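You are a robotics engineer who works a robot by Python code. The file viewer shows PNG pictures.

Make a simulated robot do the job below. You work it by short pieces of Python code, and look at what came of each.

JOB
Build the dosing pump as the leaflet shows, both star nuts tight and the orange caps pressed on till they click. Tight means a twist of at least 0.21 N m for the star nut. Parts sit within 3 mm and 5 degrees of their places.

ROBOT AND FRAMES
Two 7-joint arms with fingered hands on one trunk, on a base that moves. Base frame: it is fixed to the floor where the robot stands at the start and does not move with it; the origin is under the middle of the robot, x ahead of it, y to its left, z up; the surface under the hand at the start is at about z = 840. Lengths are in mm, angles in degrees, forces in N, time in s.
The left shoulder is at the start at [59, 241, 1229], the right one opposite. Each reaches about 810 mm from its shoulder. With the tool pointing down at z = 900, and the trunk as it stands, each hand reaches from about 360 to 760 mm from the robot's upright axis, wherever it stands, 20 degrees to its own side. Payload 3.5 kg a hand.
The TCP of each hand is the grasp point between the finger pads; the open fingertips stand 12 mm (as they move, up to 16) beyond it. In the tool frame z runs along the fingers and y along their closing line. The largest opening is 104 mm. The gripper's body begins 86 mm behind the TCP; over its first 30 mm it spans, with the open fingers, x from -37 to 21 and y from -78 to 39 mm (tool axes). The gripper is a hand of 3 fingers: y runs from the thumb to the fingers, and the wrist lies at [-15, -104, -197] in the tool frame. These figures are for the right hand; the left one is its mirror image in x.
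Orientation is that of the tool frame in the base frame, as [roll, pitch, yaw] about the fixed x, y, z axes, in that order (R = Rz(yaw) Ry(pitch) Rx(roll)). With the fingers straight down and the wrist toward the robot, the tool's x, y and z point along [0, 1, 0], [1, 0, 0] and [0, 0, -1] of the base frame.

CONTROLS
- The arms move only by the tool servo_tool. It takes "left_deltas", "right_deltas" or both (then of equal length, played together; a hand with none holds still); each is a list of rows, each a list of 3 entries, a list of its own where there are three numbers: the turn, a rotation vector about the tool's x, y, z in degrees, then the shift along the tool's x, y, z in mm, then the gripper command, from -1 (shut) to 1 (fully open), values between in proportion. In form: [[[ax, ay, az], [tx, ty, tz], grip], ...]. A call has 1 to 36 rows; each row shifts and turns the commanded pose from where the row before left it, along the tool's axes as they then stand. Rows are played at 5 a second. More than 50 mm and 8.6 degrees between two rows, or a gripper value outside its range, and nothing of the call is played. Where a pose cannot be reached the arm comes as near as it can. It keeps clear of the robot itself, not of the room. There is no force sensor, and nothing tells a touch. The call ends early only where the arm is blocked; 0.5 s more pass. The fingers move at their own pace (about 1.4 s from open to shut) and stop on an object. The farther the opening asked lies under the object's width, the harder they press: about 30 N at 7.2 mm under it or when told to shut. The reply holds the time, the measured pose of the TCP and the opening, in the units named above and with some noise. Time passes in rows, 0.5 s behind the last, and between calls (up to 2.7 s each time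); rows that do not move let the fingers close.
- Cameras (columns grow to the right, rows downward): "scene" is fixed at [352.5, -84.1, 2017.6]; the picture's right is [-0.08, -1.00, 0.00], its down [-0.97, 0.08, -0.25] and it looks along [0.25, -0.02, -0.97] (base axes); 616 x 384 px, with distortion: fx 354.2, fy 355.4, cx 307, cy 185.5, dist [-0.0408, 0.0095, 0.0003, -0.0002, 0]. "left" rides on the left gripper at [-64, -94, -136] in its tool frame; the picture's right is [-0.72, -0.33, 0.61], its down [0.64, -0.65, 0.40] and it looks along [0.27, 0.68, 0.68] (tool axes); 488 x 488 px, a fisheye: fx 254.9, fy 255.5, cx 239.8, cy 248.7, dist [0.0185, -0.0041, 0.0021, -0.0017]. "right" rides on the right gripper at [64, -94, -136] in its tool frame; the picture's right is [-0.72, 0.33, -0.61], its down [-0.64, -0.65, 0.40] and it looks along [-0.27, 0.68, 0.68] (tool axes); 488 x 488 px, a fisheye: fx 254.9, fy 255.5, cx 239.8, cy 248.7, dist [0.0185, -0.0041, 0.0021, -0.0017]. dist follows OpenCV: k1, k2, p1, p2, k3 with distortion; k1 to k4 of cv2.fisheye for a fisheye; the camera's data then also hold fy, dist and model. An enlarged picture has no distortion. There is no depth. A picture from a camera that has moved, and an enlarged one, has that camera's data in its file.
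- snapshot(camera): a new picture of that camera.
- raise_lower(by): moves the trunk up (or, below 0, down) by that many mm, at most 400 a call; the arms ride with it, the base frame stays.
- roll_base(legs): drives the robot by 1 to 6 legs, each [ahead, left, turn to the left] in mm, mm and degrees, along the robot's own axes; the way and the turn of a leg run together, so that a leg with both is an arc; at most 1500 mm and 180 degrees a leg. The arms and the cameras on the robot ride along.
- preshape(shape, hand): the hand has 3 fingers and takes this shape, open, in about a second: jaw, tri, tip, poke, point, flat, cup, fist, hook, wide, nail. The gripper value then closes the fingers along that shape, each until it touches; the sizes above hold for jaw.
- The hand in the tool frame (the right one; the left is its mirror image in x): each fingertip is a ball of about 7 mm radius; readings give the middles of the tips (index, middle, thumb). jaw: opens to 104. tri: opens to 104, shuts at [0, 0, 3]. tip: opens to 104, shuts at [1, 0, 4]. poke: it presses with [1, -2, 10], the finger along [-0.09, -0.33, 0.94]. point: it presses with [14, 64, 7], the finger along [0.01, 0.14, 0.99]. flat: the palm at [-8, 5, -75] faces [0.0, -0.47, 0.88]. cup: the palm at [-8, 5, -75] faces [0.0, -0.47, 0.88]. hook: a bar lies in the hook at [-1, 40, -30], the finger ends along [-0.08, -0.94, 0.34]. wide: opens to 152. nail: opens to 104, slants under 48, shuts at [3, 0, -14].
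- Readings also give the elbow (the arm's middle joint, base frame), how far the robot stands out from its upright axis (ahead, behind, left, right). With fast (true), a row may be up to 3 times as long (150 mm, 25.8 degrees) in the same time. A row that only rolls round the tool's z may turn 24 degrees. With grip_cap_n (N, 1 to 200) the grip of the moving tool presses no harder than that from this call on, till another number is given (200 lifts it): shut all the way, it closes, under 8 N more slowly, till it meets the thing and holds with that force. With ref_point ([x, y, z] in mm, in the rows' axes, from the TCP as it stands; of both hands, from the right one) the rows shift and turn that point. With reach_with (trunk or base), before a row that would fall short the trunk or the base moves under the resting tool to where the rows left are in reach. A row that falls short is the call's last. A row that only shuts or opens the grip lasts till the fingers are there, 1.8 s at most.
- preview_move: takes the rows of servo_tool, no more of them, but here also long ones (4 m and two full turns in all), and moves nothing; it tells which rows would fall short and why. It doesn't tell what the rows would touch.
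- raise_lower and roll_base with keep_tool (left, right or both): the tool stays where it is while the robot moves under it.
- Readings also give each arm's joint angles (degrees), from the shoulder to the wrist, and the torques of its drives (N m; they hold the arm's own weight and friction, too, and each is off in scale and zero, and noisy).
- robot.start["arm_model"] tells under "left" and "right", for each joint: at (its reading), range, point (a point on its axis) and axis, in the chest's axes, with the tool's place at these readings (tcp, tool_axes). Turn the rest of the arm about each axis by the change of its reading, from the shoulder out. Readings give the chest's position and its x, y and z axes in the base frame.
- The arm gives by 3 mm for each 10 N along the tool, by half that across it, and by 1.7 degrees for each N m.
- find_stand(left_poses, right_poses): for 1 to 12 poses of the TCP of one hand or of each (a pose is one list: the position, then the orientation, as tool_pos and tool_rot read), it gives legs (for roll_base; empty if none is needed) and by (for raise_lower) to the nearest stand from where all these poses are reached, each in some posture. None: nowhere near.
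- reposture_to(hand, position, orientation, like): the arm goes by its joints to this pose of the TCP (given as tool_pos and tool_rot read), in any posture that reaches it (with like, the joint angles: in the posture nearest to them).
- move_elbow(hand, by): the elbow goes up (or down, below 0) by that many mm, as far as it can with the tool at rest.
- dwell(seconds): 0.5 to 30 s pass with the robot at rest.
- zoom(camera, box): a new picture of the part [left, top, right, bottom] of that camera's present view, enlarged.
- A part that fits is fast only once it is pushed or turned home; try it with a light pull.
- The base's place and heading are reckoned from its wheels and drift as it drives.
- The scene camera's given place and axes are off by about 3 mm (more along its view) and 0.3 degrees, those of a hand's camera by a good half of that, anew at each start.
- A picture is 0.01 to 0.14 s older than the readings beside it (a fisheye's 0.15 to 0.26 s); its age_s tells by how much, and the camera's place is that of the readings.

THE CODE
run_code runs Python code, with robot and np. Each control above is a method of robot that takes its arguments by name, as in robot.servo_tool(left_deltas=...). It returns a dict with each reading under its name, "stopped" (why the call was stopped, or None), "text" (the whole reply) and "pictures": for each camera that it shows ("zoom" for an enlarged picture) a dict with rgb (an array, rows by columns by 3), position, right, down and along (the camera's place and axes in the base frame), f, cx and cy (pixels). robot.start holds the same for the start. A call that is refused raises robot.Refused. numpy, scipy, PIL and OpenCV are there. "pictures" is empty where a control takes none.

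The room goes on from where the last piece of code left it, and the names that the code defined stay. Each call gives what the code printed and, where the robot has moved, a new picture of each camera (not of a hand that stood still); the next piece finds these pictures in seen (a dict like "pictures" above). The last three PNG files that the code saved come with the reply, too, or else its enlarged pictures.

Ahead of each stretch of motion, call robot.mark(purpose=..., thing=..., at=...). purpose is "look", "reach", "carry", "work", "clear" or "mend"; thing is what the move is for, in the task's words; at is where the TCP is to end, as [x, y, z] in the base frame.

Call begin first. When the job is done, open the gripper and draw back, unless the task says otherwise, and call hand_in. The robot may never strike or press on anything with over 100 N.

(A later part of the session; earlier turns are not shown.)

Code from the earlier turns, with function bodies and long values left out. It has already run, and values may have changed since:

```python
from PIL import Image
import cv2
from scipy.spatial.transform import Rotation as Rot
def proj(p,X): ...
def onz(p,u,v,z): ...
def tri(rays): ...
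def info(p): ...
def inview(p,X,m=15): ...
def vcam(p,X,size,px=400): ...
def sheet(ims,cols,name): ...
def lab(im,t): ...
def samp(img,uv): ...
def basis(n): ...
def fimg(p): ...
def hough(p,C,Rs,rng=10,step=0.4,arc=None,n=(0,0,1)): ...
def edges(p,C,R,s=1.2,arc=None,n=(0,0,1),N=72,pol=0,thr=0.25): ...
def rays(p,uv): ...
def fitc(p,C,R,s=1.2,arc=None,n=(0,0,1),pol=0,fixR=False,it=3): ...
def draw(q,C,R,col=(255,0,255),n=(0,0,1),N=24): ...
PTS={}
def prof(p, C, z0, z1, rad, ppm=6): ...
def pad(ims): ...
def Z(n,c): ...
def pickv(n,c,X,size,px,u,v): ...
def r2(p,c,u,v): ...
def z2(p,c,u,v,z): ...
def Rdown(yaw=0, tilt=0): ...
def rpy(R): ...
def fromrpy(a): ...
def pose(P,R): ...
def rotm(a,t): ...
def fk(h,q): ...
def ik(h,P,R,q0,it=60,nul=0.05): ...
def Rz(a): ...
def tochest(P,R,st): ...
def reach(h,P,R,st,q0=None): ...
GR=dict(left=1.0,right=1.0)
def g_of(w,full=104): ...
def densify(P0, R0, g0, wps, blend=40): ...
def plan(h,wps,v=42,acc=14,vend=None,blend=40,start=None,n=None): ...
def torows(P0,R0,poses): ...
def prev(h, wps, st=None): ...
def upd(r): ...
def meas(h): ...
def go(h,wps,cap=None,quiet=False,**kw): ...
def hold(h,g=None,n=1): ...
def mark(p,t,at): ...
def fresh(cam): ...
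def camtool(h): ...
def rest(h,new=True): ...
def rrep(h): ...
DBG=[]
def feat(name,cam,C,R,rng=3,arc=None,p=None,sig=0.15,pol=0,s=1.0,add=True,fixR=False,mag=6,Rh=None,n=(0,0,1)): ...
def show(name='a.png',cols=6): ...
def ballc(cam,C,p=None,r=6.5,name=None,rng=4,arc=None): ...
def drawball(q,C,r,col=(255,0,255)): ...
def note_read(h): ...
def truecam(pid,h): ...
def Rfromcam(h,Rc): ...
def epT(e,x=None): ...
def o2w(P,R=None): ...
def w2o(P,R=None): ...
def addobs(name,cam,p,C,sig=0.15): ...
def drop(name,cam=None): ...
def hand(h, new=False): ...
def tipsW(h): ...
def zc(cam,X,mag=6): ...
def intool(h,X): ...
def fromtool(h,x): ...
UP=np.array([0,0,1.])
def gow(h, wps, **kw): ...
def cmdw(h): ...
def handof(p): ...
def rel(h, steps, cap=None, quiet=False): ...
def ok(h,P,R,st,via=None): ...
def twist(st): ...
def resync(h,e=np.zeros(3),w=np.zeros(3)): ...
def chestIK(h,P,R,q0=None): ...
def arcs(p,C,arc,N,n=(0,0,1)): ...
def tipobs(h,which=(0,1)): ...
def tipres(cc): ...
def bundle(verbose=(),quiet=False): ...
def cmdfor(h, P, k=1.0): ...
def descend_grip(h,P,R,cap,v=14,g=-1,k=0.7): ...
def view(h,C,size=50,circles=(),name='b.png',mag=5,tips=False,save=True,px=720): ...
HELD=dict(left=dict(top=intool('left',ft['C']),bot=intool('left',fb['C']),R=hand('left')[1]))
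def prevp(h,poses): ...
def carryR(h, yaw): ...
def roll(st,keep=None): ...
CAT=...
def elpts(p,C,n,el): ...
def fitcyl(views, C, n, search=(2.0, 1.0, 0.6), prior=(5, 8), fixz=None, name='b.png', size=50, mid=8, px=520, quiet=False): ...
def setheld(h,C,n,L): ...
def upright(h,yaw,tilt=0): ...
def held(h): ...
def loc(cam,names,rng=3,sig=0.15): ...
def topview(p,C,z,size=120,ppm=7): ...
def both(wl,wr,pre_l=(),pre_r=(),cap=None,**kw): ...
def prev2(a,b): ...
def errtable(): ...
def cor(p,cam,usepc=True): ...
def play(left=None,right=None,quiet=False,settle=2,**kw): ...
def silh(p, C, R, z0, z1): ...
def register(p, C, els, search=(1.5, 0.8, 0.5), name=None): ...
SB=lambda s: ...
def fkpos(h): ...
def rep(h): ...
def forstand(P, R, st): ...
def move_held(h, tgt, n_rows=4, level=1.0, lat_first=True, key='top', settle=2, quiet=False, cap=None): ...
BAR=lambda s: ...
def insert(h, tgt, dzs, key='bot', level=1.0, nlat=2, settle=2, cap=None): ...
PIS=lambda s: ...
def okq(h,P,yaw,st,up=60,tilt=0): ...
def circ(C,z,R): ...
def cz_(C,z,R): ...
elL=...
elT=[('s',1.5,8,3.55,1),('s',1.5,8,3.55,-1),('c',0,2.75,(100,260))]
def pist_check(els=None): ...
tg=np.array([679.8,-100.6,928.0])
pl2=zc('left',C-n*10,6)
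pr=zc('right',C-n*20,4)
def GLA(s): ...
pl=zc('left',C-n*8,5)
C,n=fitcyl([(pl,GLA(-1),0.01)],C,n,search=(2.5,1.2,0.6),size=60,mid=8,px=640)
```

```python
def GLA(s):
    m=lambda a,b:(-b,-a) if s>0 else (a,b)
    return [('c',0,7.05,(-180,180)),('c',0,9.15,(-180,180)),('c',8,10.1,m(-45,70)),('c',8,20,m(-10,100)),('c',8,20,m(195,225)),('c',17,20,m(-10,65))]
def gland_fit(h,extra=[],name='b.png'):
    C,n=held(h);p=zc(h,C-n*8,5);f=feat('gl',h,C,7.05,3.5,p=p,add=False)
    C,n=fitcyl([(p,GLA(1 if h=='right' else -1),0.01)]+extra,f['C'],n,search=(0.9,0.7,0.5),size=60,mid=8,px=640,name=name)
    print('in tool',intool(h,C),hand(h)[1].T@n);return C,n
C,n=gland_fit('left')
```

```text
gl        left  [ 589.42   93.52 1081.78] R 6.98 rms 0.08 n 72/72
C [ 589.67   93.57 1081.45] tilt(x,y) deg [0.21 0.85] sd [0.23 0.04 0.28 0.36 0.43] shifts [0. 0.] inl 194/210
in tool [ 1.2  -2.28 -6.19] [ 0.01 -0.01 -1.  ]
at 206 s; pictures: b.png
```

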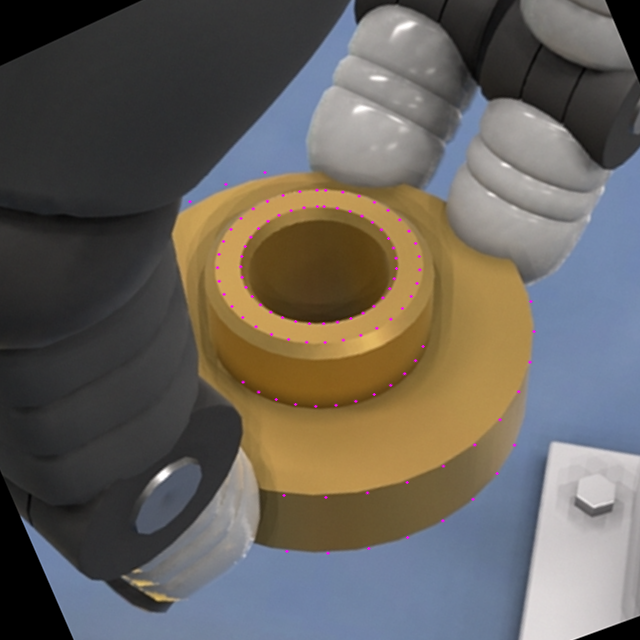

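```python
setheld('left',C,n,24.0)
Pr0,Rr0=cmdw('right');Rr=Rdown(10);Pr=np.array([*PTS['glandB'][:2],884.0])-Rr@np.array([-2,-1,0])
pre=hold('right',g_of(28),1)
b=pre+plan('right',gow('right',[(Pr0+[0,0,52],Rr0,g_of(30)),((600,-165,1060),Rr,g_of(44)),(Pr+[10,8,60],Rr,g_of(56)),(Pr,Rr)]),start=pre[-1],v=40,blend=22)
Rl=upright('left',-18);Pl=np.array([*PTS['rod1'][:2],1054.0])-Rl@HELD['left']['bot']
nw=6
a=hold('left',None,nw)+plan('left',gow('left',[(Pl+[-10,14,6],Rl),(Pl,Rl)]),n=len(b)-nw,v=40)
print(len(a),len(b),prev2(a,b))
for x,y in zip(a,b):print(np.round(o2w(x[0])),np.round(o2w(y[0])))
```

```text
13 13 every row is in reach
left 
[ 590.   90. 1075.] [ 677.  -98. 1018.]
[ 590.   90. 1075.] [ 677.  -98. 1032.]
[ 590.   90. 1075.] [ 676.  -99. 1058.]
[ 590.   90. 1075.] [ 656. -116. 1067.]
[ 590.   90. 1075.] [ 626. -142. 1063.]
[ 590.   90. 1075.] [ 599. -167. 1054.]
[ 598.   79. 1075.] [ 580. -184. 1024.]
[ 615.   56. 1076.] [ 562. -201.  993.]
[ 638.   25. 1077.] [ 545. -218.  961.]
[ 658.   -2. 1077.] [ 534. -228.  933.]
[ 674.  -22. 1078.] [ 529. -232.  908.]
[ 683.  -35. 1075.] [ 527. -234.  892.]
[ 688.  -42. 1072.] [ 525. -235.  884.]
at 206 s; pictures: scene
```

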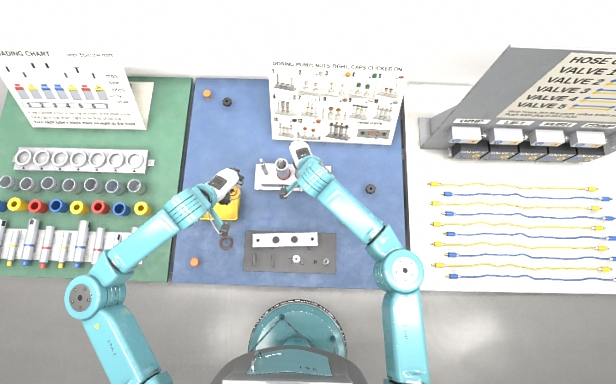

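```python
b=pre+plan('right',gow('right',[(Pr0+[0,0,60],Rr0,g_of(30)),((600,-165,1066),Rr,g_of(44)),(Pr+[10,8,60],Rr,g_of(56)),(Pr,Rr)]),start=pre[-1],v=40,blend=22)
a=hold('left',None,nw)+plan('left',gow('left',[(Pl+[-10,14,6],Rl),(Pl,Rl)]),n=len(b)-nw,v=40)
mark('carry','first gland (the other hand goes for the second gland)',Pl)
play(left=a,right=b,settle=3)
DBG.clear();fresh('left');fresh('right')
PTS['rod2']=np.array([680,-100,1042.6]);CAT['rod2']=(2.75,None)
loc('left',['rod2','stud2top','nutB'],rng=3);loc('right',['glandB','bridgeR','wash1'],rng=3)
bundle(['rod2','glandB'],True);show()
```

```text
left t 210.8 pos [ 690.6  -42.  1072.5] err [1.64 2.07 0.5 ] fkerr [0.34 2.87 0.18] rot [ 0.41 -0.12 -0.22] w 29.8 
  tips [[-6.9, 19.3, 4.0], [11.9, 21.4, 3.8], [0.0, -25.7, 2.5]] q [94.7, 7.4, -75.9, 52.2, 60.0, -69.2, 32.8] 
  tq [17.18, 1.56, 5.68, 0.03, -0.19, 0.54, 0.06] stopped None
right t 210.8 pos [ 529.2 -236.8  885.5] err [ 3.63 -0.49  1.39] fkerr [3.87 1.64 1.89] rot [-0.28 -0.35 -0.02] w 54.4 
  tips [[5.9, 34.5, 3.4], [-11.0, 35.0, 4.4], [0.3, -35.2, 3.6]] q [74.0, 43.0, -88.1, 101.7, -139.7, 56.2, -123.7] 
  tq [12.53, 0.29, 6.14, 1.59, -0.52, -0.4, 0.12] stopped None
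rod2      left  [ 680.33 -100.14 1042.6 ] R 2.78 rms 0.10 n 72/72
stud2top  left  [ 674.58 -158.74 1030.39] R 3.01 rms 0.03 n 72/72
nutB not in view
glandB    right [ 524.76 -237.66  856.37] R 19.92 rms 0.03 n 28/29
bridgeR   right [ 467.63 -119.8   865.62] R 5.13 rms 0.16 n 72/72
wash1 not in view
epoch [-1.28  1.97 -0.21 -0.03  0.    0.27]
glandB [ 524.66 -236.96  856.35] [0.66 0.56 0.75] [0.08 0.04 0.22 0.04 0.07 0.06]
last pose corr [-0.28 -0.64 -0.49 -0.01 -0.    0.02]
at 211 s; pictures: scene, right, left, a.png
```

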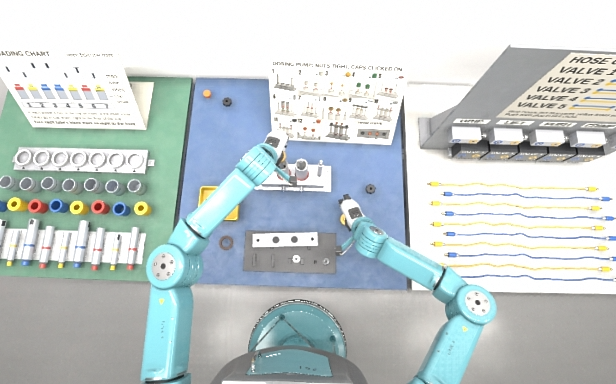

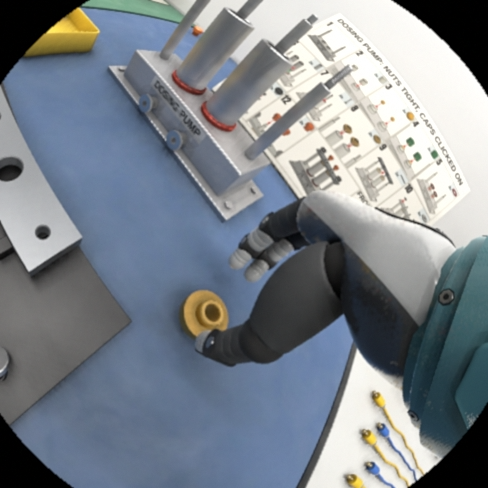

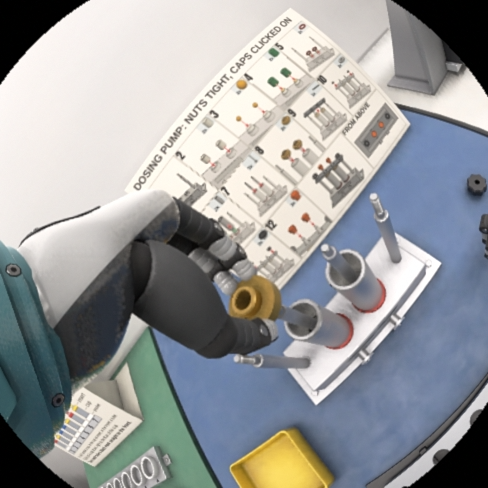

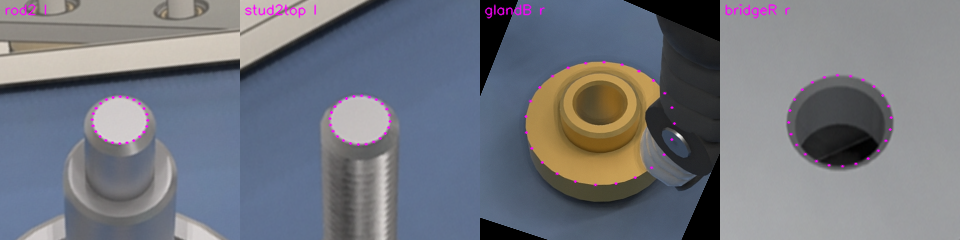

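```python
DBG.clear()
loc('left',['stud1top','barrel1','barrel2'],rng=2.5)
p=zc('right',[680,-100,1030],6)
C2,_=fitcyl([(p,[('s',1.5,8,3.55,1),('s',1.5,8,3.55,-1),('c',0,2.75,(100,260)),('s',12,40,5.95,1),('s',12,40,5.95,-1)],0.01)],PTS['rod2'],UP,search=(1.5,1,0.6),fixz=(1042.6,0.5),size=70,mid=20,name='c.png')
bundle(['rod2','stud1top','stud2top','barrel1'],True);show()
C,n=gland_fit('left');print('bot',C-24*n,'rod1',PTS['rod1'])
print(intool('right',PTS['glandB']))
```

```text
stud1top  left  [ 691.81   16.63 1030.92] R 2.97 rms 0.03 n 72/72
barrel1   left  [685.75 -40.35 990.01] R 19.72 rms 0.18 n 45/60
barrel2   left  [ 680.19 -100.46  990.18] R 18.85 rms 0.04 n 60/67
C [ 681.65  -98.53 1041.6 ] tilt(x,y) deg [0.18 0.36] sd [1.5  0.51 0.2  2.65 0.91] shifts [-0.  0.] inl 124/130
epoch [-1.26  1.97 -0.21 -0.03  0.    0.27]
barrel1 [686.13 -40.32 990.1 ] [0.77 0.61 0.99] [0.6  0.18 0.41 0.25]
stud1top [ 692.13   16.56 1030.94] [0.71 0.57 0.81] [0.05 0.09 0.18 0.07 0.02 0.13]
stud2top [ 673.37 -158.37 1030.41] [0.76 0.61 0.92] [0.23 0.14 0.31 0.16 0.21]
last pose corr [ 0.54  0.37 -0.21  0.    0.01  0.02]
gl        left  [ 686.57  -37.85 1077.64] R 7.04 rms 0.07 n 69/69
C [ 686.4   -37.88 1077.85] tilt(x,y) deg [-0.33  0.43] sd [0.22 0.08 0.28 0.4  0.38] shifts [-0. -0.] inl 192/207
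in tool [ 1.34 -2.57 -6.39] [ 0.03 -0.01 -1.  ]
bot [ 686.54  -38.06 1053.85] rod1 [ 685.97  -39.89 1042.64]
[-2.1  -4.81 29.42]
at 211 s; pictures: c.png, a.png, b.png
```

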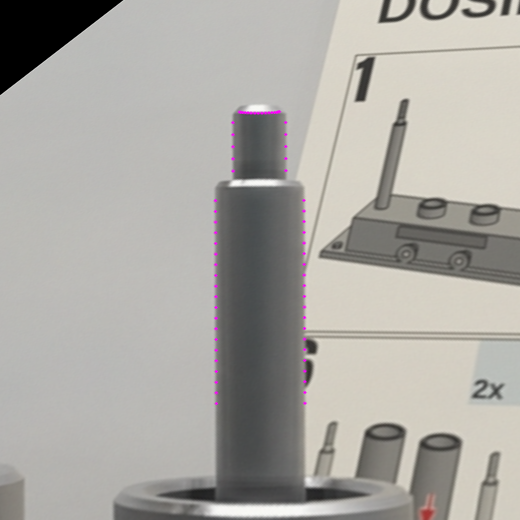

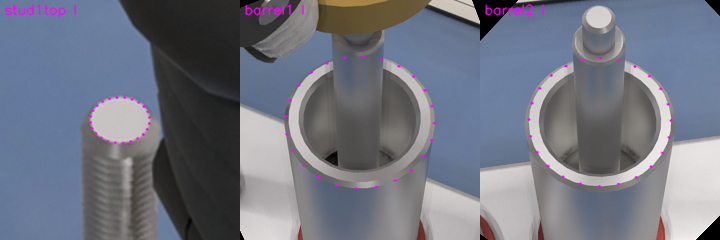

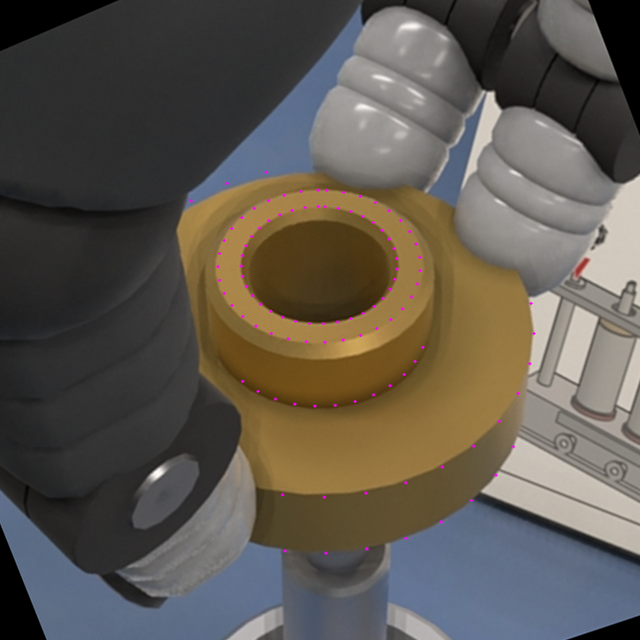

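```python
drop('barrel2','left');drop('barrel1','left')
setheld('left',C,n,24.0)
def ins_rows(h,tgt,dzs,key='bot',level=1.0,nlat=2):
    P,R=hand(h);H=HELD[h];C=P+R@H[key];n=R@H['n'];w=np.cross(n,UP)*level;Pc,Rc=cmdw(h);d=np.array(tgt,float)-C;ps=[]
    for k,s in enumerate(dzs):
        u=min(1,(k+1)/nlat);Rk=Rot.from_rotvec(w*u).as_matrix()@Rc;Ck=Pc+Rc@H[key]+d*[u,u,s];ps.append(w2o(Ck-Rk@H[key],Rk)+(GR[h],))
    return ps
a=ins_rows('left',[686.0,-40.1,996.0],[0.06,0.16,0.26,0.35,0.44,0.56,0.72,0.88,0.97,1.0],level=0.7)
Pr0,Rr0=cmdw('right');d=hand('right')[1]@(intool('right',PTS['glandB'])-[-2,-1.5,0.0]);print(d)
b=plan('right',gow('right',[(Pr0+d*[1,1,0.45],Rr0),(Pr0+d,Rr0)]),v=14,acc=8,vend=3);b=b+[(b[-1][0],b[-1][1],-1)]*(len(a)+1-len(b))
mark('carry','first gland (the other hand grips the second gland)',[688,-42,1014])
play(left=a,right=b,grip_cap_n=11,settle=2)
CAT.pop('glandB',None)
DBG.clear();fresh('left');fresh('right')
loc('left',['rod2','stud2top','stud1top'],rng=3);loc('right',['bridgeR'],rng=3);bundle(['rod2'],True);show()
pr=zc('right',[686,-40,1005],6)
Image.fromarray(vcam(pr,np.array([686,-40,1005.]),70,600)['rgb']).save('c.png')
C,n=gland_fit('left');print('bot',C-24*n,'barrel1',PTS['barrel1'])
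```

```text
[ -3.04  -0.81 -29.44]
left t 213.6 pos [ 689.   -43.4 1013.5] err [ 0.51  2.76 -0.64] fkerr [-0.21  3.53 -0.57] rot [-0.05  0.13  0.39] w 29.7 
  tips [[-7.2, 20.7, 3.9], [11.9, 21.4, 3.8], [-1.4, -26.4, 2.6]] q [88.9, 7.3, -77.2, 52.3, 56.2, -64.8, 35.0] 
  tq [17.84, 0.7, 5.55, 0.08, -0.16, 0.49, 0.04] stopped None
right t 213.6 pos [ 524.7 -236.1  856.5] err [2.18 0.99 1.82] fkerr [1.81 1.42 1.56] rot [-0.28 -0.35 -0.02] w 32.5 
  tips [[5.9, 23.0, 3.6], [-11.6, 22.6, 4.3], [0.3, -24.8, 3.1]] q [70.6, 42.5, -89.0, 99.8, -143.6, 53.3, -122.2] 
  tq [12.33, 0.44, 6.01, 1.63, -0.57, -0.34, 0.13] stopped None
rod2      left  [ 679.26  -99.75 1042.6 ] R 2.73 rms 0.12 n 61/68
stud2top  left  [ 673.73 -158.36 1030.41] R 3.00 rms 0.09 n 70/72
stud1top  left  [ 692.17   16.77 1030.94] R 2.98 rms 0.03 n 70/70
bridgeR   right [ 467.99 -117.19  865.6 ] R 5.29 rms 0.14 n 72/72
epoch [-1.28  1.86 -0.26 -0.03 -0.    0.27]
rod2 [ 679.99 -100.16 1041.6 ] [1.39 0.68 1.75] [0.01 0.01]
last pose corr [ 0.19  0.98  0.42 -0.01  0.   -0.01]
gl        left  [ 685.36  -40.04 1019.31] R 7.07 rms 0.08 n 50/56
C [ 685.26  -40.03 1019.32] tilt(x,y) deg [-0.18  0.13] sd [0.22 0.08 0.29 0.43 0.42] shifts [ 0. -0.] inl 165/206
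in tool [ 0.64 -2.66 -6.41] [ 0.02 -0.02 -1.  ]
bot [685.34 -40.09 995.32] barrel1 [686.37 -40.24 990.03]
at 214 s; pictures: scene, right, left, a.png, c.png, b.png
```

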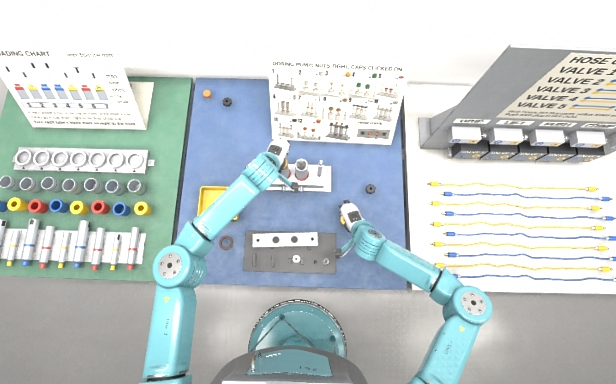

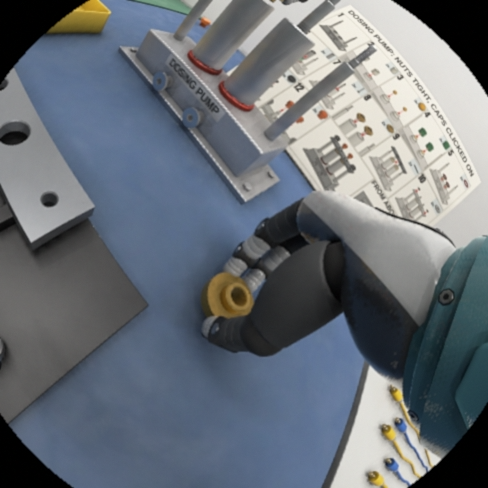

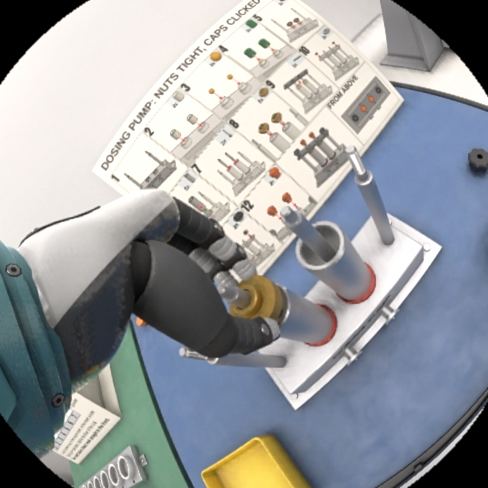

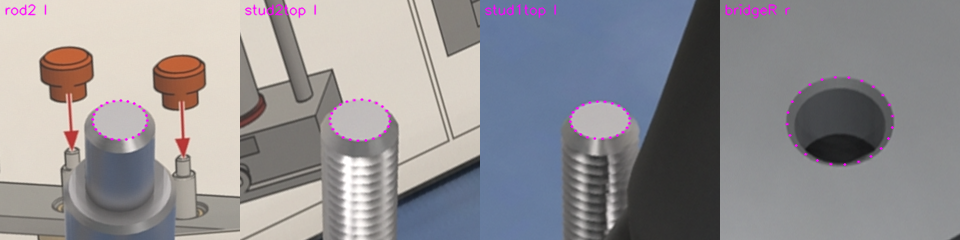

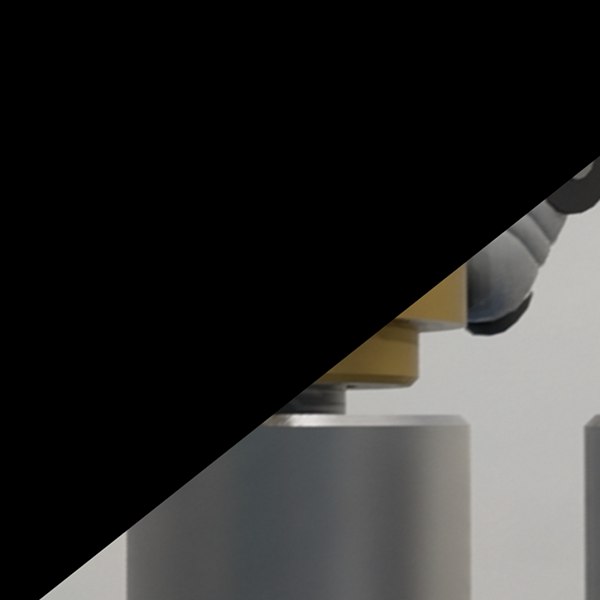

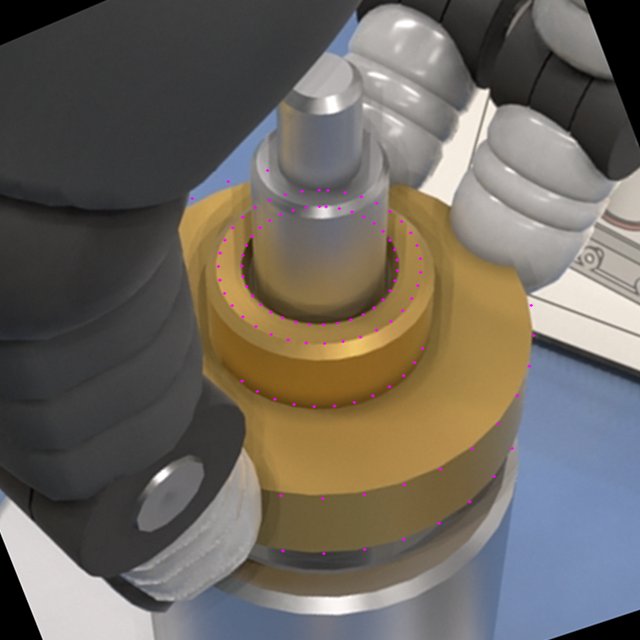

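```python
setheld('left',C,n,24.0)
setheld('right',np.array([*PTS['glandB'][:2],864.5]),UP,24.0);print(HELD['right'])
a=ins_rows('left',[686.3,-40.2,982.6],[0.1,0.3,0.55,0.78,0.92,1.0],level=0.5)
Pr0,Rr0=cmdw('right')
b=plan('right',gow('right',[(Pr0+[0,0,50],Rr0),((560,-255,1020),Rdown(14)),((585,-255,1075),Rdown(16))]),v=40,acc=12,blend=30)
print(len(a),len(b))
mark('carry','first gland',[689,-43,1001])
play(left=a,right=b,settle=3)
DBG.clear();fresh('left');fresh('right')
loc('left',['rod2','stud2top','stud1top'],rng=3);loc('right',['rod2','stud2top','bridgeR','stud1top'],rng=3);bundle(['rod2'],True);show()
pr=zc('right',[686,-40,1005],6)
Image.fromarray(vcam(pr,np.array([686,-40,1005.]),80,600)['rgb']).save('c.png')
C,n=gland_fit('left');print('bot',C-24*n,'barrel1',PTS['barrel1'])
```

```text
{'top': array([-1.75,  0.77, -8.74]), 'bot': array([-1.66,  0.59, 15.26]), 'n': array([-0.  ,  0.01, -1.  ]), 'L': 24.0}
6 10
left t 216.4 pos [ 689.4  -42.7 1002.2] err [-0.07  3.59  0.78] fkerr [0.59 1.29 0.87] rot [ 0.01 -0.22  0.28] w 29.7 
  tips [[-7.0, 19.7, 3.9], [11.9, 21.4, 3.8], [0.4, -25.9, 2.5]] q [89.1, 7.4, -79.9, 51.8, 57.5, -62.7, 35.9] 
  tq [15.14, 1.07, 4.59, -0.33, -0.02, 0.1, -0.01] stopped None
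right t 216.4 pos [ 586.4 -255.3 1075.6] err [1.09 1.59 0.46] fkerr [ 0.79 -0.81  0.85] rot [-0.02 -0.41 -0.13] w 32.2 
  tips [[5.9, 23.0, 3.6], [-11.6, 22.6, 4.3], [0.3, -24.8, 3.1]] q [94.5, 41.0, -78.7, 90.8, -109.3, 67.3, -150.0] 
  tq [14.54, -0.24, 6.94, 0.47, -0.47, -0.67, 0.17] stopped None
rod2      left  [ 679.53  -98.9  1041.6 ] R 2.73 rms 0.10 n 59/67
stud2top  left  [ 673.06 -157.14 1030.46] R 2.99 rms 0.10 n 69/72
stud1top  left  [ 691.39   17.39 1030.94] R 2.97 rms 0.03 n 72/72
rod2      right [ 680.35  -99.57 1041.6 ] R 2.75 rms 0.11 n 56/62
stud2top  right [ 673.56 -157.87 1030.46] R 2.99 rms 0.11 n 64/72
bridgeR not in view
stud1top  right [ 690.04   19.77 1030.94] R 2.93 rms 0.20 n 41/66
   dropped
epoch [-1.26  1.77 -0.25 -0.03 -0.    0.26]
rod2 [ 679.94 -100.07 1041.71] [0.88 0.59 0.99] [0.02 0.01 0.03 0.02]
last pose corr [ 0.01  0.27  0.06 -0.    0.   -0.  ]
gl        left  [ 686.58  -39.83 1008.38] R 7.11 rms 0.08 n 46/49
C [ 686.4   -39.84 1008.41] tilt(x,y) deg [-0.05 -0.4 ] sd [0.23 0.08 0.3  0.41 0.37] shifts [0. 0.] inl 180/205
in tool [ 1.25 -2.55 -6.43] [ 0.01 -0.01 -1.  ]
bot [686.42 -39.68 984.41] barrel1 [686.36 -40.23 990.04]
at 216 s; pictures: scene, right, left, a.png, c.png, b.png
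```

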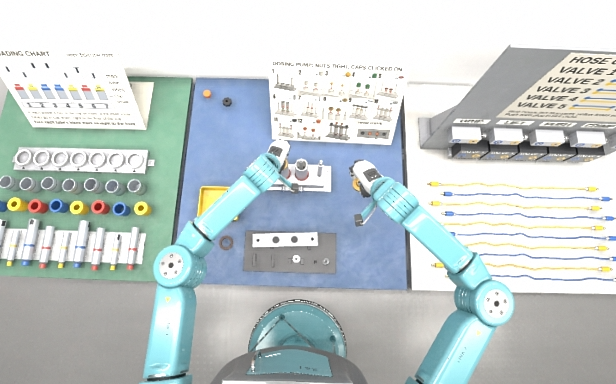

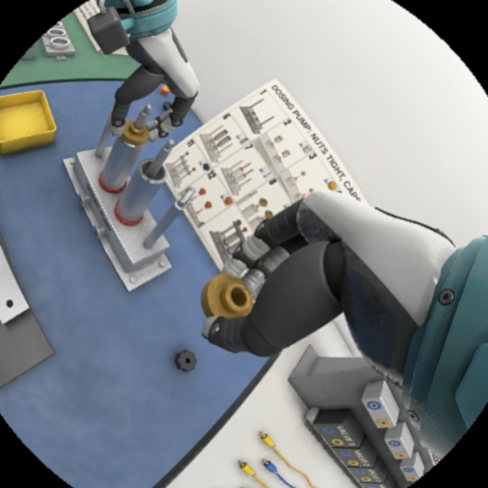

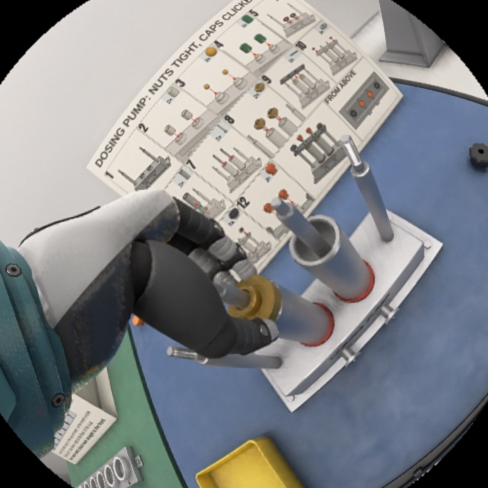

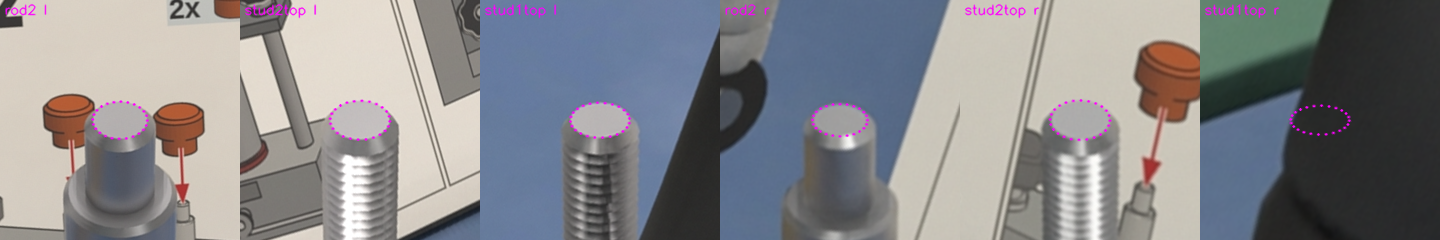

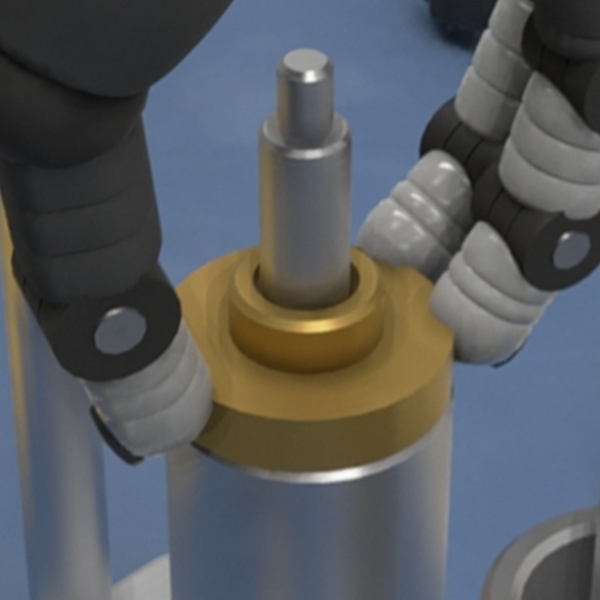

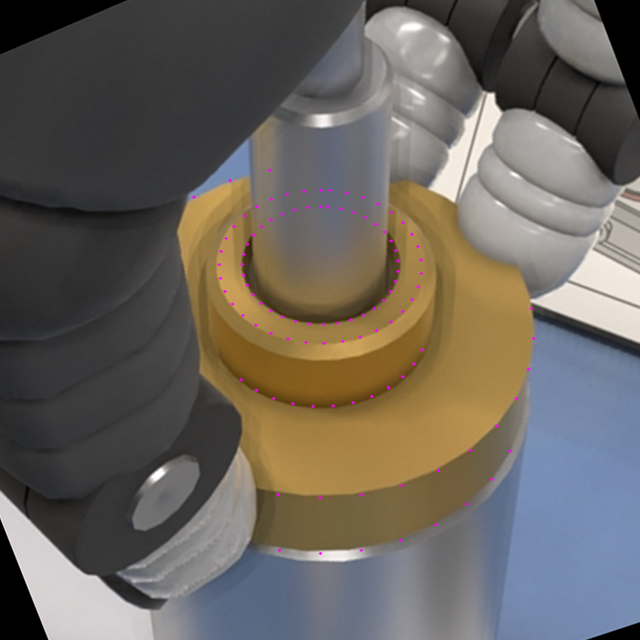

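```python
PTS['gland1']=C.copy()
fresh('scene');ps=zc('scene',[450,-40,860],6)
im=topview(ps,[450,-40],865.6,size=280,ppm=4);Image.fromarray(im).save('a.png')
Cg,ng=gland_fit('right')
```

```text
gl        right [ 586.34 -255.79 1084.06] R 7.06 rms 0.06 n 72/72
C [ 586.09 -255.74 1084.31] tilt(x,y) deg [-0.56  0.72] sd [0.23 0.08 0.28 0.39 0.35] shifts [-0. -0.] inl 193/209
in tool [-1.6  -0.12 -8.99] [ 0.01  0.   -1.  ]
at 216 s; pictures: a.png, b.png
```

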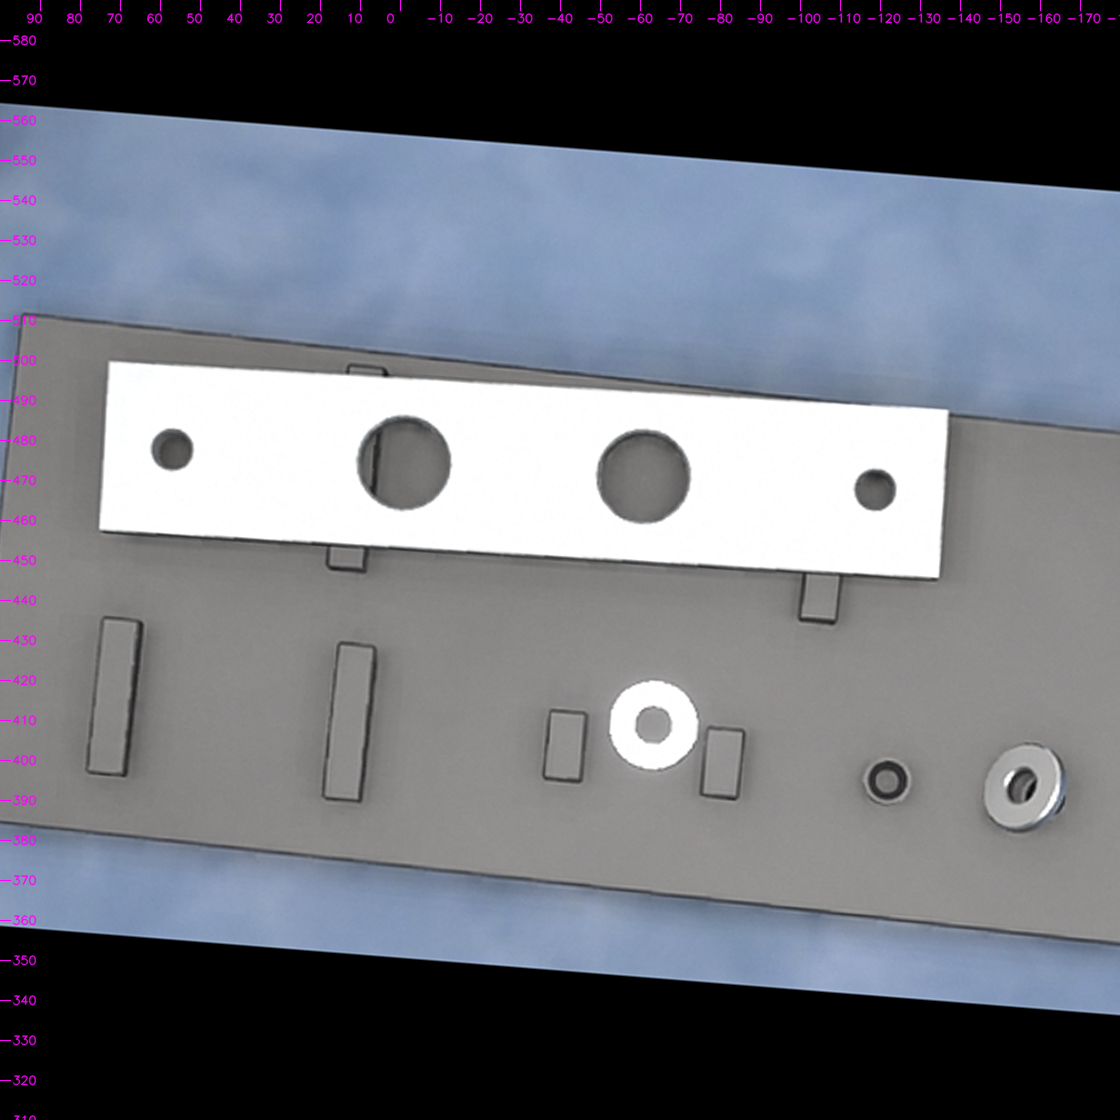

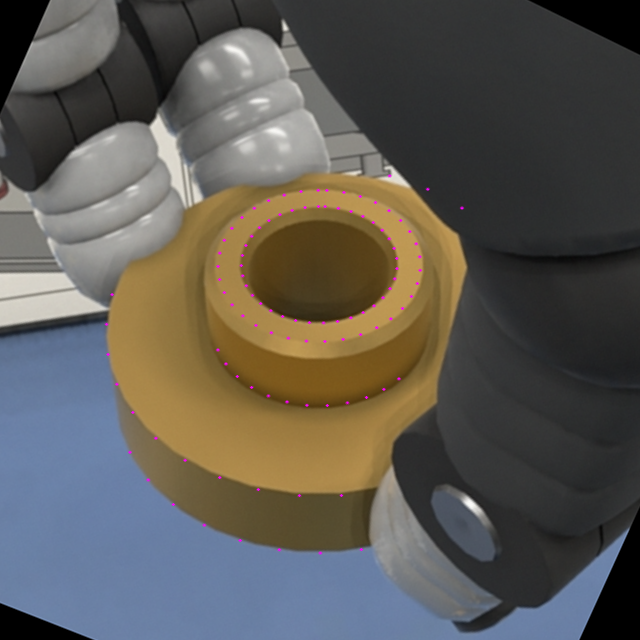

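```python
setheld('right',Cg,ng,24.0)
PTS['bridgeL']=np.array([477.5,57.2,865.6])
BC=(PTS['bridgeL']+PTS['bridgeR'])/2;dv=PTS['bridgeL']-PTS['bridgeR'];BY=-np.degrees(np.arctan2(dv[0],dv[1]));print(BC,BY,np.linalg.norm(dv))
Pl0,Rl0=cmdw('left');Rl=Rdown(BY);Pl=np.array([BC[0],BC[1],897.0])-Rl@np.array([1.3,-1,0])
pre=hold('left',g_of(54),1)
a=pre+plan('left',gow('left',[(Pl0+[0,0,74],Rl0,g_of(54)),((590,-25,1068),Rdown(-10),g_of(58)),(Pl+[12,0,60],Rl,g_of(58)),(Pl,Rl)]),start=pre[-1],v=40,blend=22)
Rr=upright('right',10);Pr=np.array([*PTS['rod2'][:2],1054.0])-Rr@HELD['right']['bot']
nw=7
b=hold('right',None,nw)+plan('right',gow('right',[(Pr+[-10,-14,7],Rr),(Pr,Rr)]),n=len(a)-nw,v=40)
print(len(a),len(b),prev2(a,b))
for x,y in zip(a,b):print(np.round(o2w(x[0])),np.round(o2w(y[0])))
```

```text
[472.54 -30.72 865.61] -3.2265031739208436 176.12594129537672
14 14 every row is in reach
left 
[ 688.  -44. 1001.] [ 585. -255. 1075.]
[ 688.  -44. 1015.] [ 585. -255. 1075.]
[ 688.  -44. 1041.] [ 585. -255. 1075.]
[ 681.  -43. 1071.] [ 585. -255. 1075.]
[ 647.  -36. 1072.] [ 585. -255. 1075.]
[ 609.  -29. 1069.] [ 585. -255. 1075.]
[ 577.  -26. 1054.] [ 585. -255. 1075.]
[ 550.  -28. 1026.] [ 593. -242. 1075.]
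[524. -29. 998.] [ 609. -215. 1075.]
[498. -31. 970.] [ 631. -178. 1076.]
[483. -32. 943.] [ 650. -145. 1076.]
[478. -32. 920.] [ 665. -121. 1076.]
[475. -32. 905.] [ 675. -105. 1073.]
[473. -32. 897.] [ 680.  -98. 1069.]
at 216 s; pictures: scene
```

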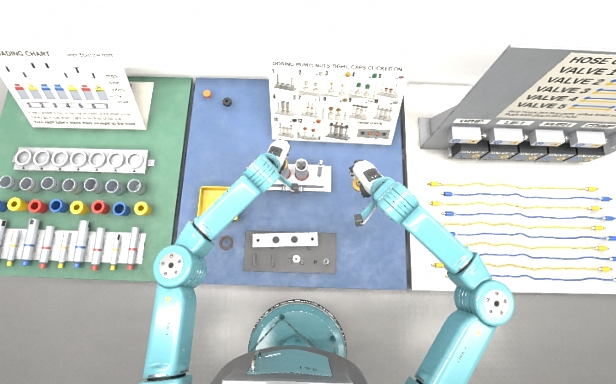

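```python
mark('carry','second gland (the other hand goes for the bridge plate)',Pr)
play(left=a,right=b,settle=3)
DBG.clear();fresh('left');fresh('right')
loc('left',['bridgeR','wash1','bridgeL'],rng=3);loc('right',['rod1','stud2top','stud1top','bridgeR'],rng=3)
bundle(['rod1','bridgeL','bridgeR'],True);show()
C,n=gland_fit('right');print('bot',C-24*n,'rod2',PTS['rod2'])
```

```text
left t 221.2 pos [473.8 -29.3 896.2] err [-1.    3.97 -1.06] fkerr [-0.4   1.57 -1.49] rot [ 0.17  0.09 -0.21] w 58.2 
  tips [[-6.0, 34.0, 3.8], [10.5, 35.6, 4.3], [-0.6, -37.2, 2.8]] q [75.7, 21.7, -93.7, 110.2, 31.2, -88.5, 93.9] 
  tq [12.62, 0.97, 6.29, 0.4, -0.45, -0.11, 0.01] stopped None
right t 221.2 pos [ 681.7 -100.1 1072.6] err [0.91 0.48 3.35] fkerr [ 0.91 -0.35  3.15] rot [-0.26 -0.55  0.16] w 32.3 
  tips [[6.1, 22.4, 3.7], [-11.6, 22.6, 4.3], [1.1, -25.0, 2.6]] q [97.3, 3.0, -81.2, 48.0, -114.0, 64.4, -147.8] 
  tq [16.84, -0.28, 4.91, 0.71, -0.45, -0.67, 0.17] stopped None
bridgeR   left  [ 467.72 -118.29  865.63] R 5.21 rms 0.15 n 71/72
wash1     left  [409.24 -62.4  849.44] R 10.95 rms 0.03 n 69/72
bridgeL   left  [477.18  56.63 865.6 ] R 5.21 rms 0.20 n 39/50
rod1      right [ 687.24  -40.17 1042.68] R 2.88 rms 0.15 n 71/72
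stud2top  right [ 674.12 -159.32 1030.54] R 3.02 rms 0.03 n 72/72
stud1top  right [ 692.72   16.45 1030.98] R 3.00 rms 0.02 n 72/72
bridgeR not in view
epoch [-1.24  1.77 -0.33 -0.03 -0.    0.26]
bridgeR [ 467.57 -118.62  865.68] [0.63 0.56 0.73] [0.02 0.05 0.03 0.07 0.02 0.1 ]
rod1 [ 686.04  -39.91 1042.67] [0.74 0.56 0.84] [0.07 0.03 0.05 0.03 0.03 0.1 ]
last pose corr [-0.91  0.35  0.2  -0.   -0.01  0.  ]
gl        right [ 679.81  -98.43 1080.42] R 7.07 rms 0.06 n 72/72
C [ 679.53  -98.33 1080.72] tilt(x,y) deg [-1.02  0.42] sd [0.23 0.1  0.29 0.43 0.36] shifts [-0. -0.] inl 187/206
in tool [-1.14 -0.56 -9.29] [ 0.02 -0.01 -1.  ]
bot [ 679.95  -98.5  1056.73] rod2 [ 679.86 -100.1  1041.77]
at 221 s; pictures: scene, right, left, a.png, b.png
```

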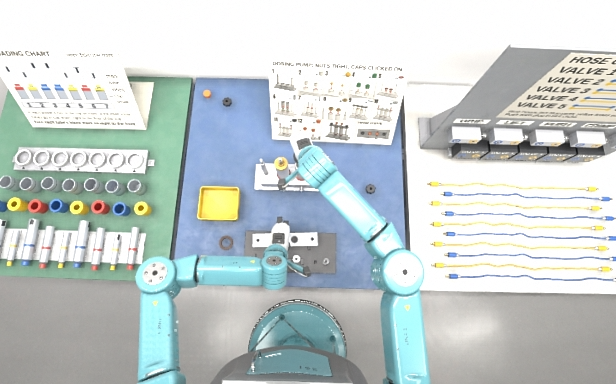

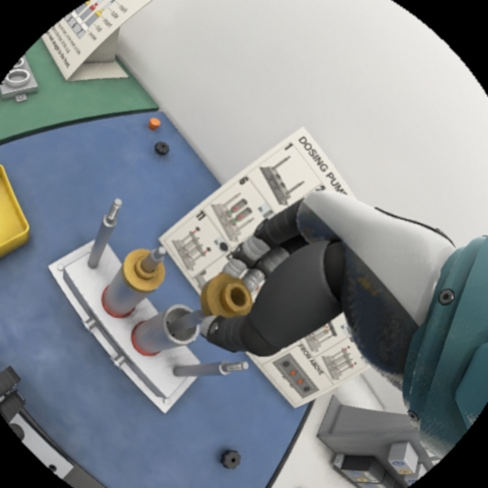

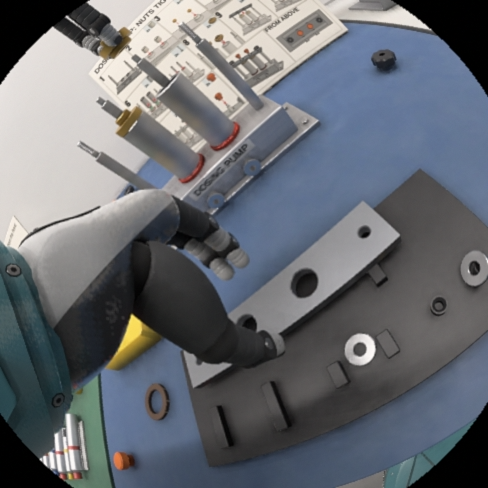

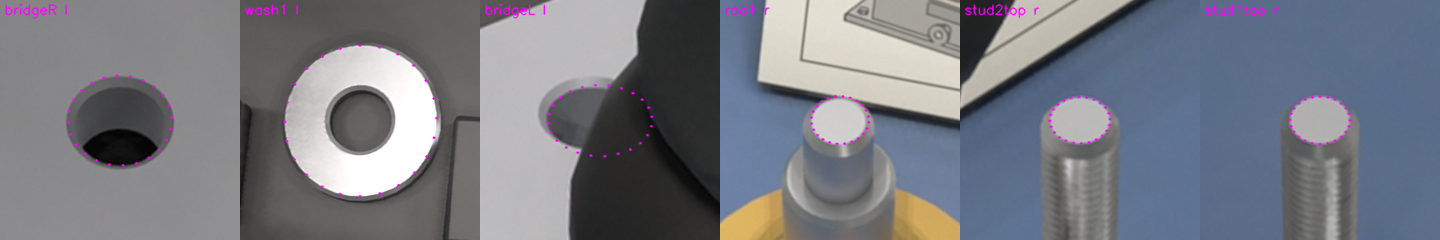

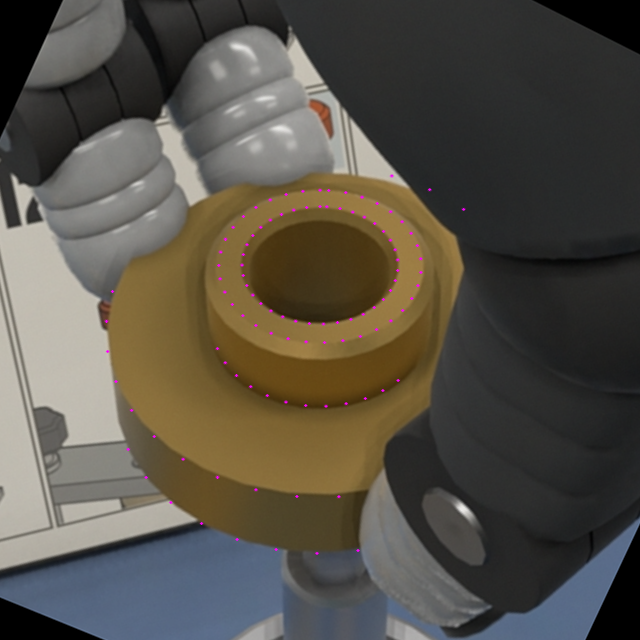

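```python
drop('bridgeL','left')
setheld('right',C,n,24.0)
b=ins_rows('right',[679.9,-100.4,996.0],[0.08,0.2,0.3,0.39,0.47,0.58,0.73,0.88,0.97,1.0],level=0.6)
mark('carry','second gland',[680,-100,1011])
play(right=b,settle=3)
DBG.clear();fresh('left');fresh('right')
loc('left',['bridgeR','wash1','nutB'],rng=3);loc('right',['rod1','stud2top','stud1top'],rng=3);bundle(['rod1'],True)
C,n=gland_fit('right');print('bot',C-24*n,'barrel2',PTS['barrel2'])
pl=zc('left',[680,-100,1000],6)
im1=vcam(pl,np.array([680,-100,1000.]),80,600)['rgb']
u=Rz(BY)@[1,0,0];v=Rz(BY)@[0,1,0]
Xc=BC-21*u-95*v;p=zc('left',Xc,5);q=vcam(p,Xc,60,600)
for dz in (0,8,10,12,14):
    for (x,y) in proj(q,np.array([BC-21*u+t*v-[0,0,dz] for t in np.arange(-105,-75,2.)])):cv2.circle(q['rgb'],(int(x),int(y)),1,(255,0,255),-1)
sheet([im1,q['rgb']],2,'c.png')
```

```text
right t 223.9 pos [ 682.8 -101.  1010.8] err [1.92 1.51 2.27] fkerr [ 1.81 -0.37  2.8 ] rot [-0.08 -0.17  0.27] w 32.1 
  tips [[6.1, 22.4, 3.7], [-11.6, 22.6, 4.3], [-0.3, -23.9, 2.7]] q [91.7, 2.9, -83.3, 46.6, -115.6, 59.0, -147.4] 
  tq [17.56, -0.87, 4.7, 0.85, -0.46, -0.65, 0.13] stopped None
bridgeR   left  [ 467.69 -118.32  865.68] R 5.21 rms 0.15 n 72/72
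wash1     left  [409.25 -62.47 849.49] R 10.93 rms 0.02 n 69/72
nutB      left  [ 621.66 -329.3   861.63] R 3.93 rms 0.18 n 46/72
   dropped
rod1      right [ 686.28  -39.74 1042.67] R 2.71 rms 0.10 n 63/71
stud2top  right [ 673.78 -158.34 1030.63] R 3.03 rms 0.10 n 62/71
stud1top  right [ 691.96   16.35 1031.01] R 2.96 rms 0.03 n 70/70
epoch [-1.22  1.74 -0.36 -0.04 -0.    0.25]
rod1 [ 686.03  -39.91 1042.68] [0.74 0.56 0.83] [0.04 0.05 0.03 0.03 0.1  0.03]
last pose corr [-0.02  0.22 -0.21 -0.   -0.    0.01]
gl        right [ 681.11 -101.26 1019.93] R 7.07 rms 0.08 n 47/51
C [ 680.   -100.83 1021.46] tilt(x,y) deg [-0.66  1.68] sd [0.22 0.1  0.29 0.42 0.37] shifts [ 0. -0.] inl 163/207
in tool [ -1.38  -1.53 -10.82] [ 0.05 -0.01 -1.  ]
bot [ 680.28 -101.54  997.47] barrel2 [ 679.93 -100.69  990.28]
at 224 s; pictures: scene, right, b.png, c.png
```

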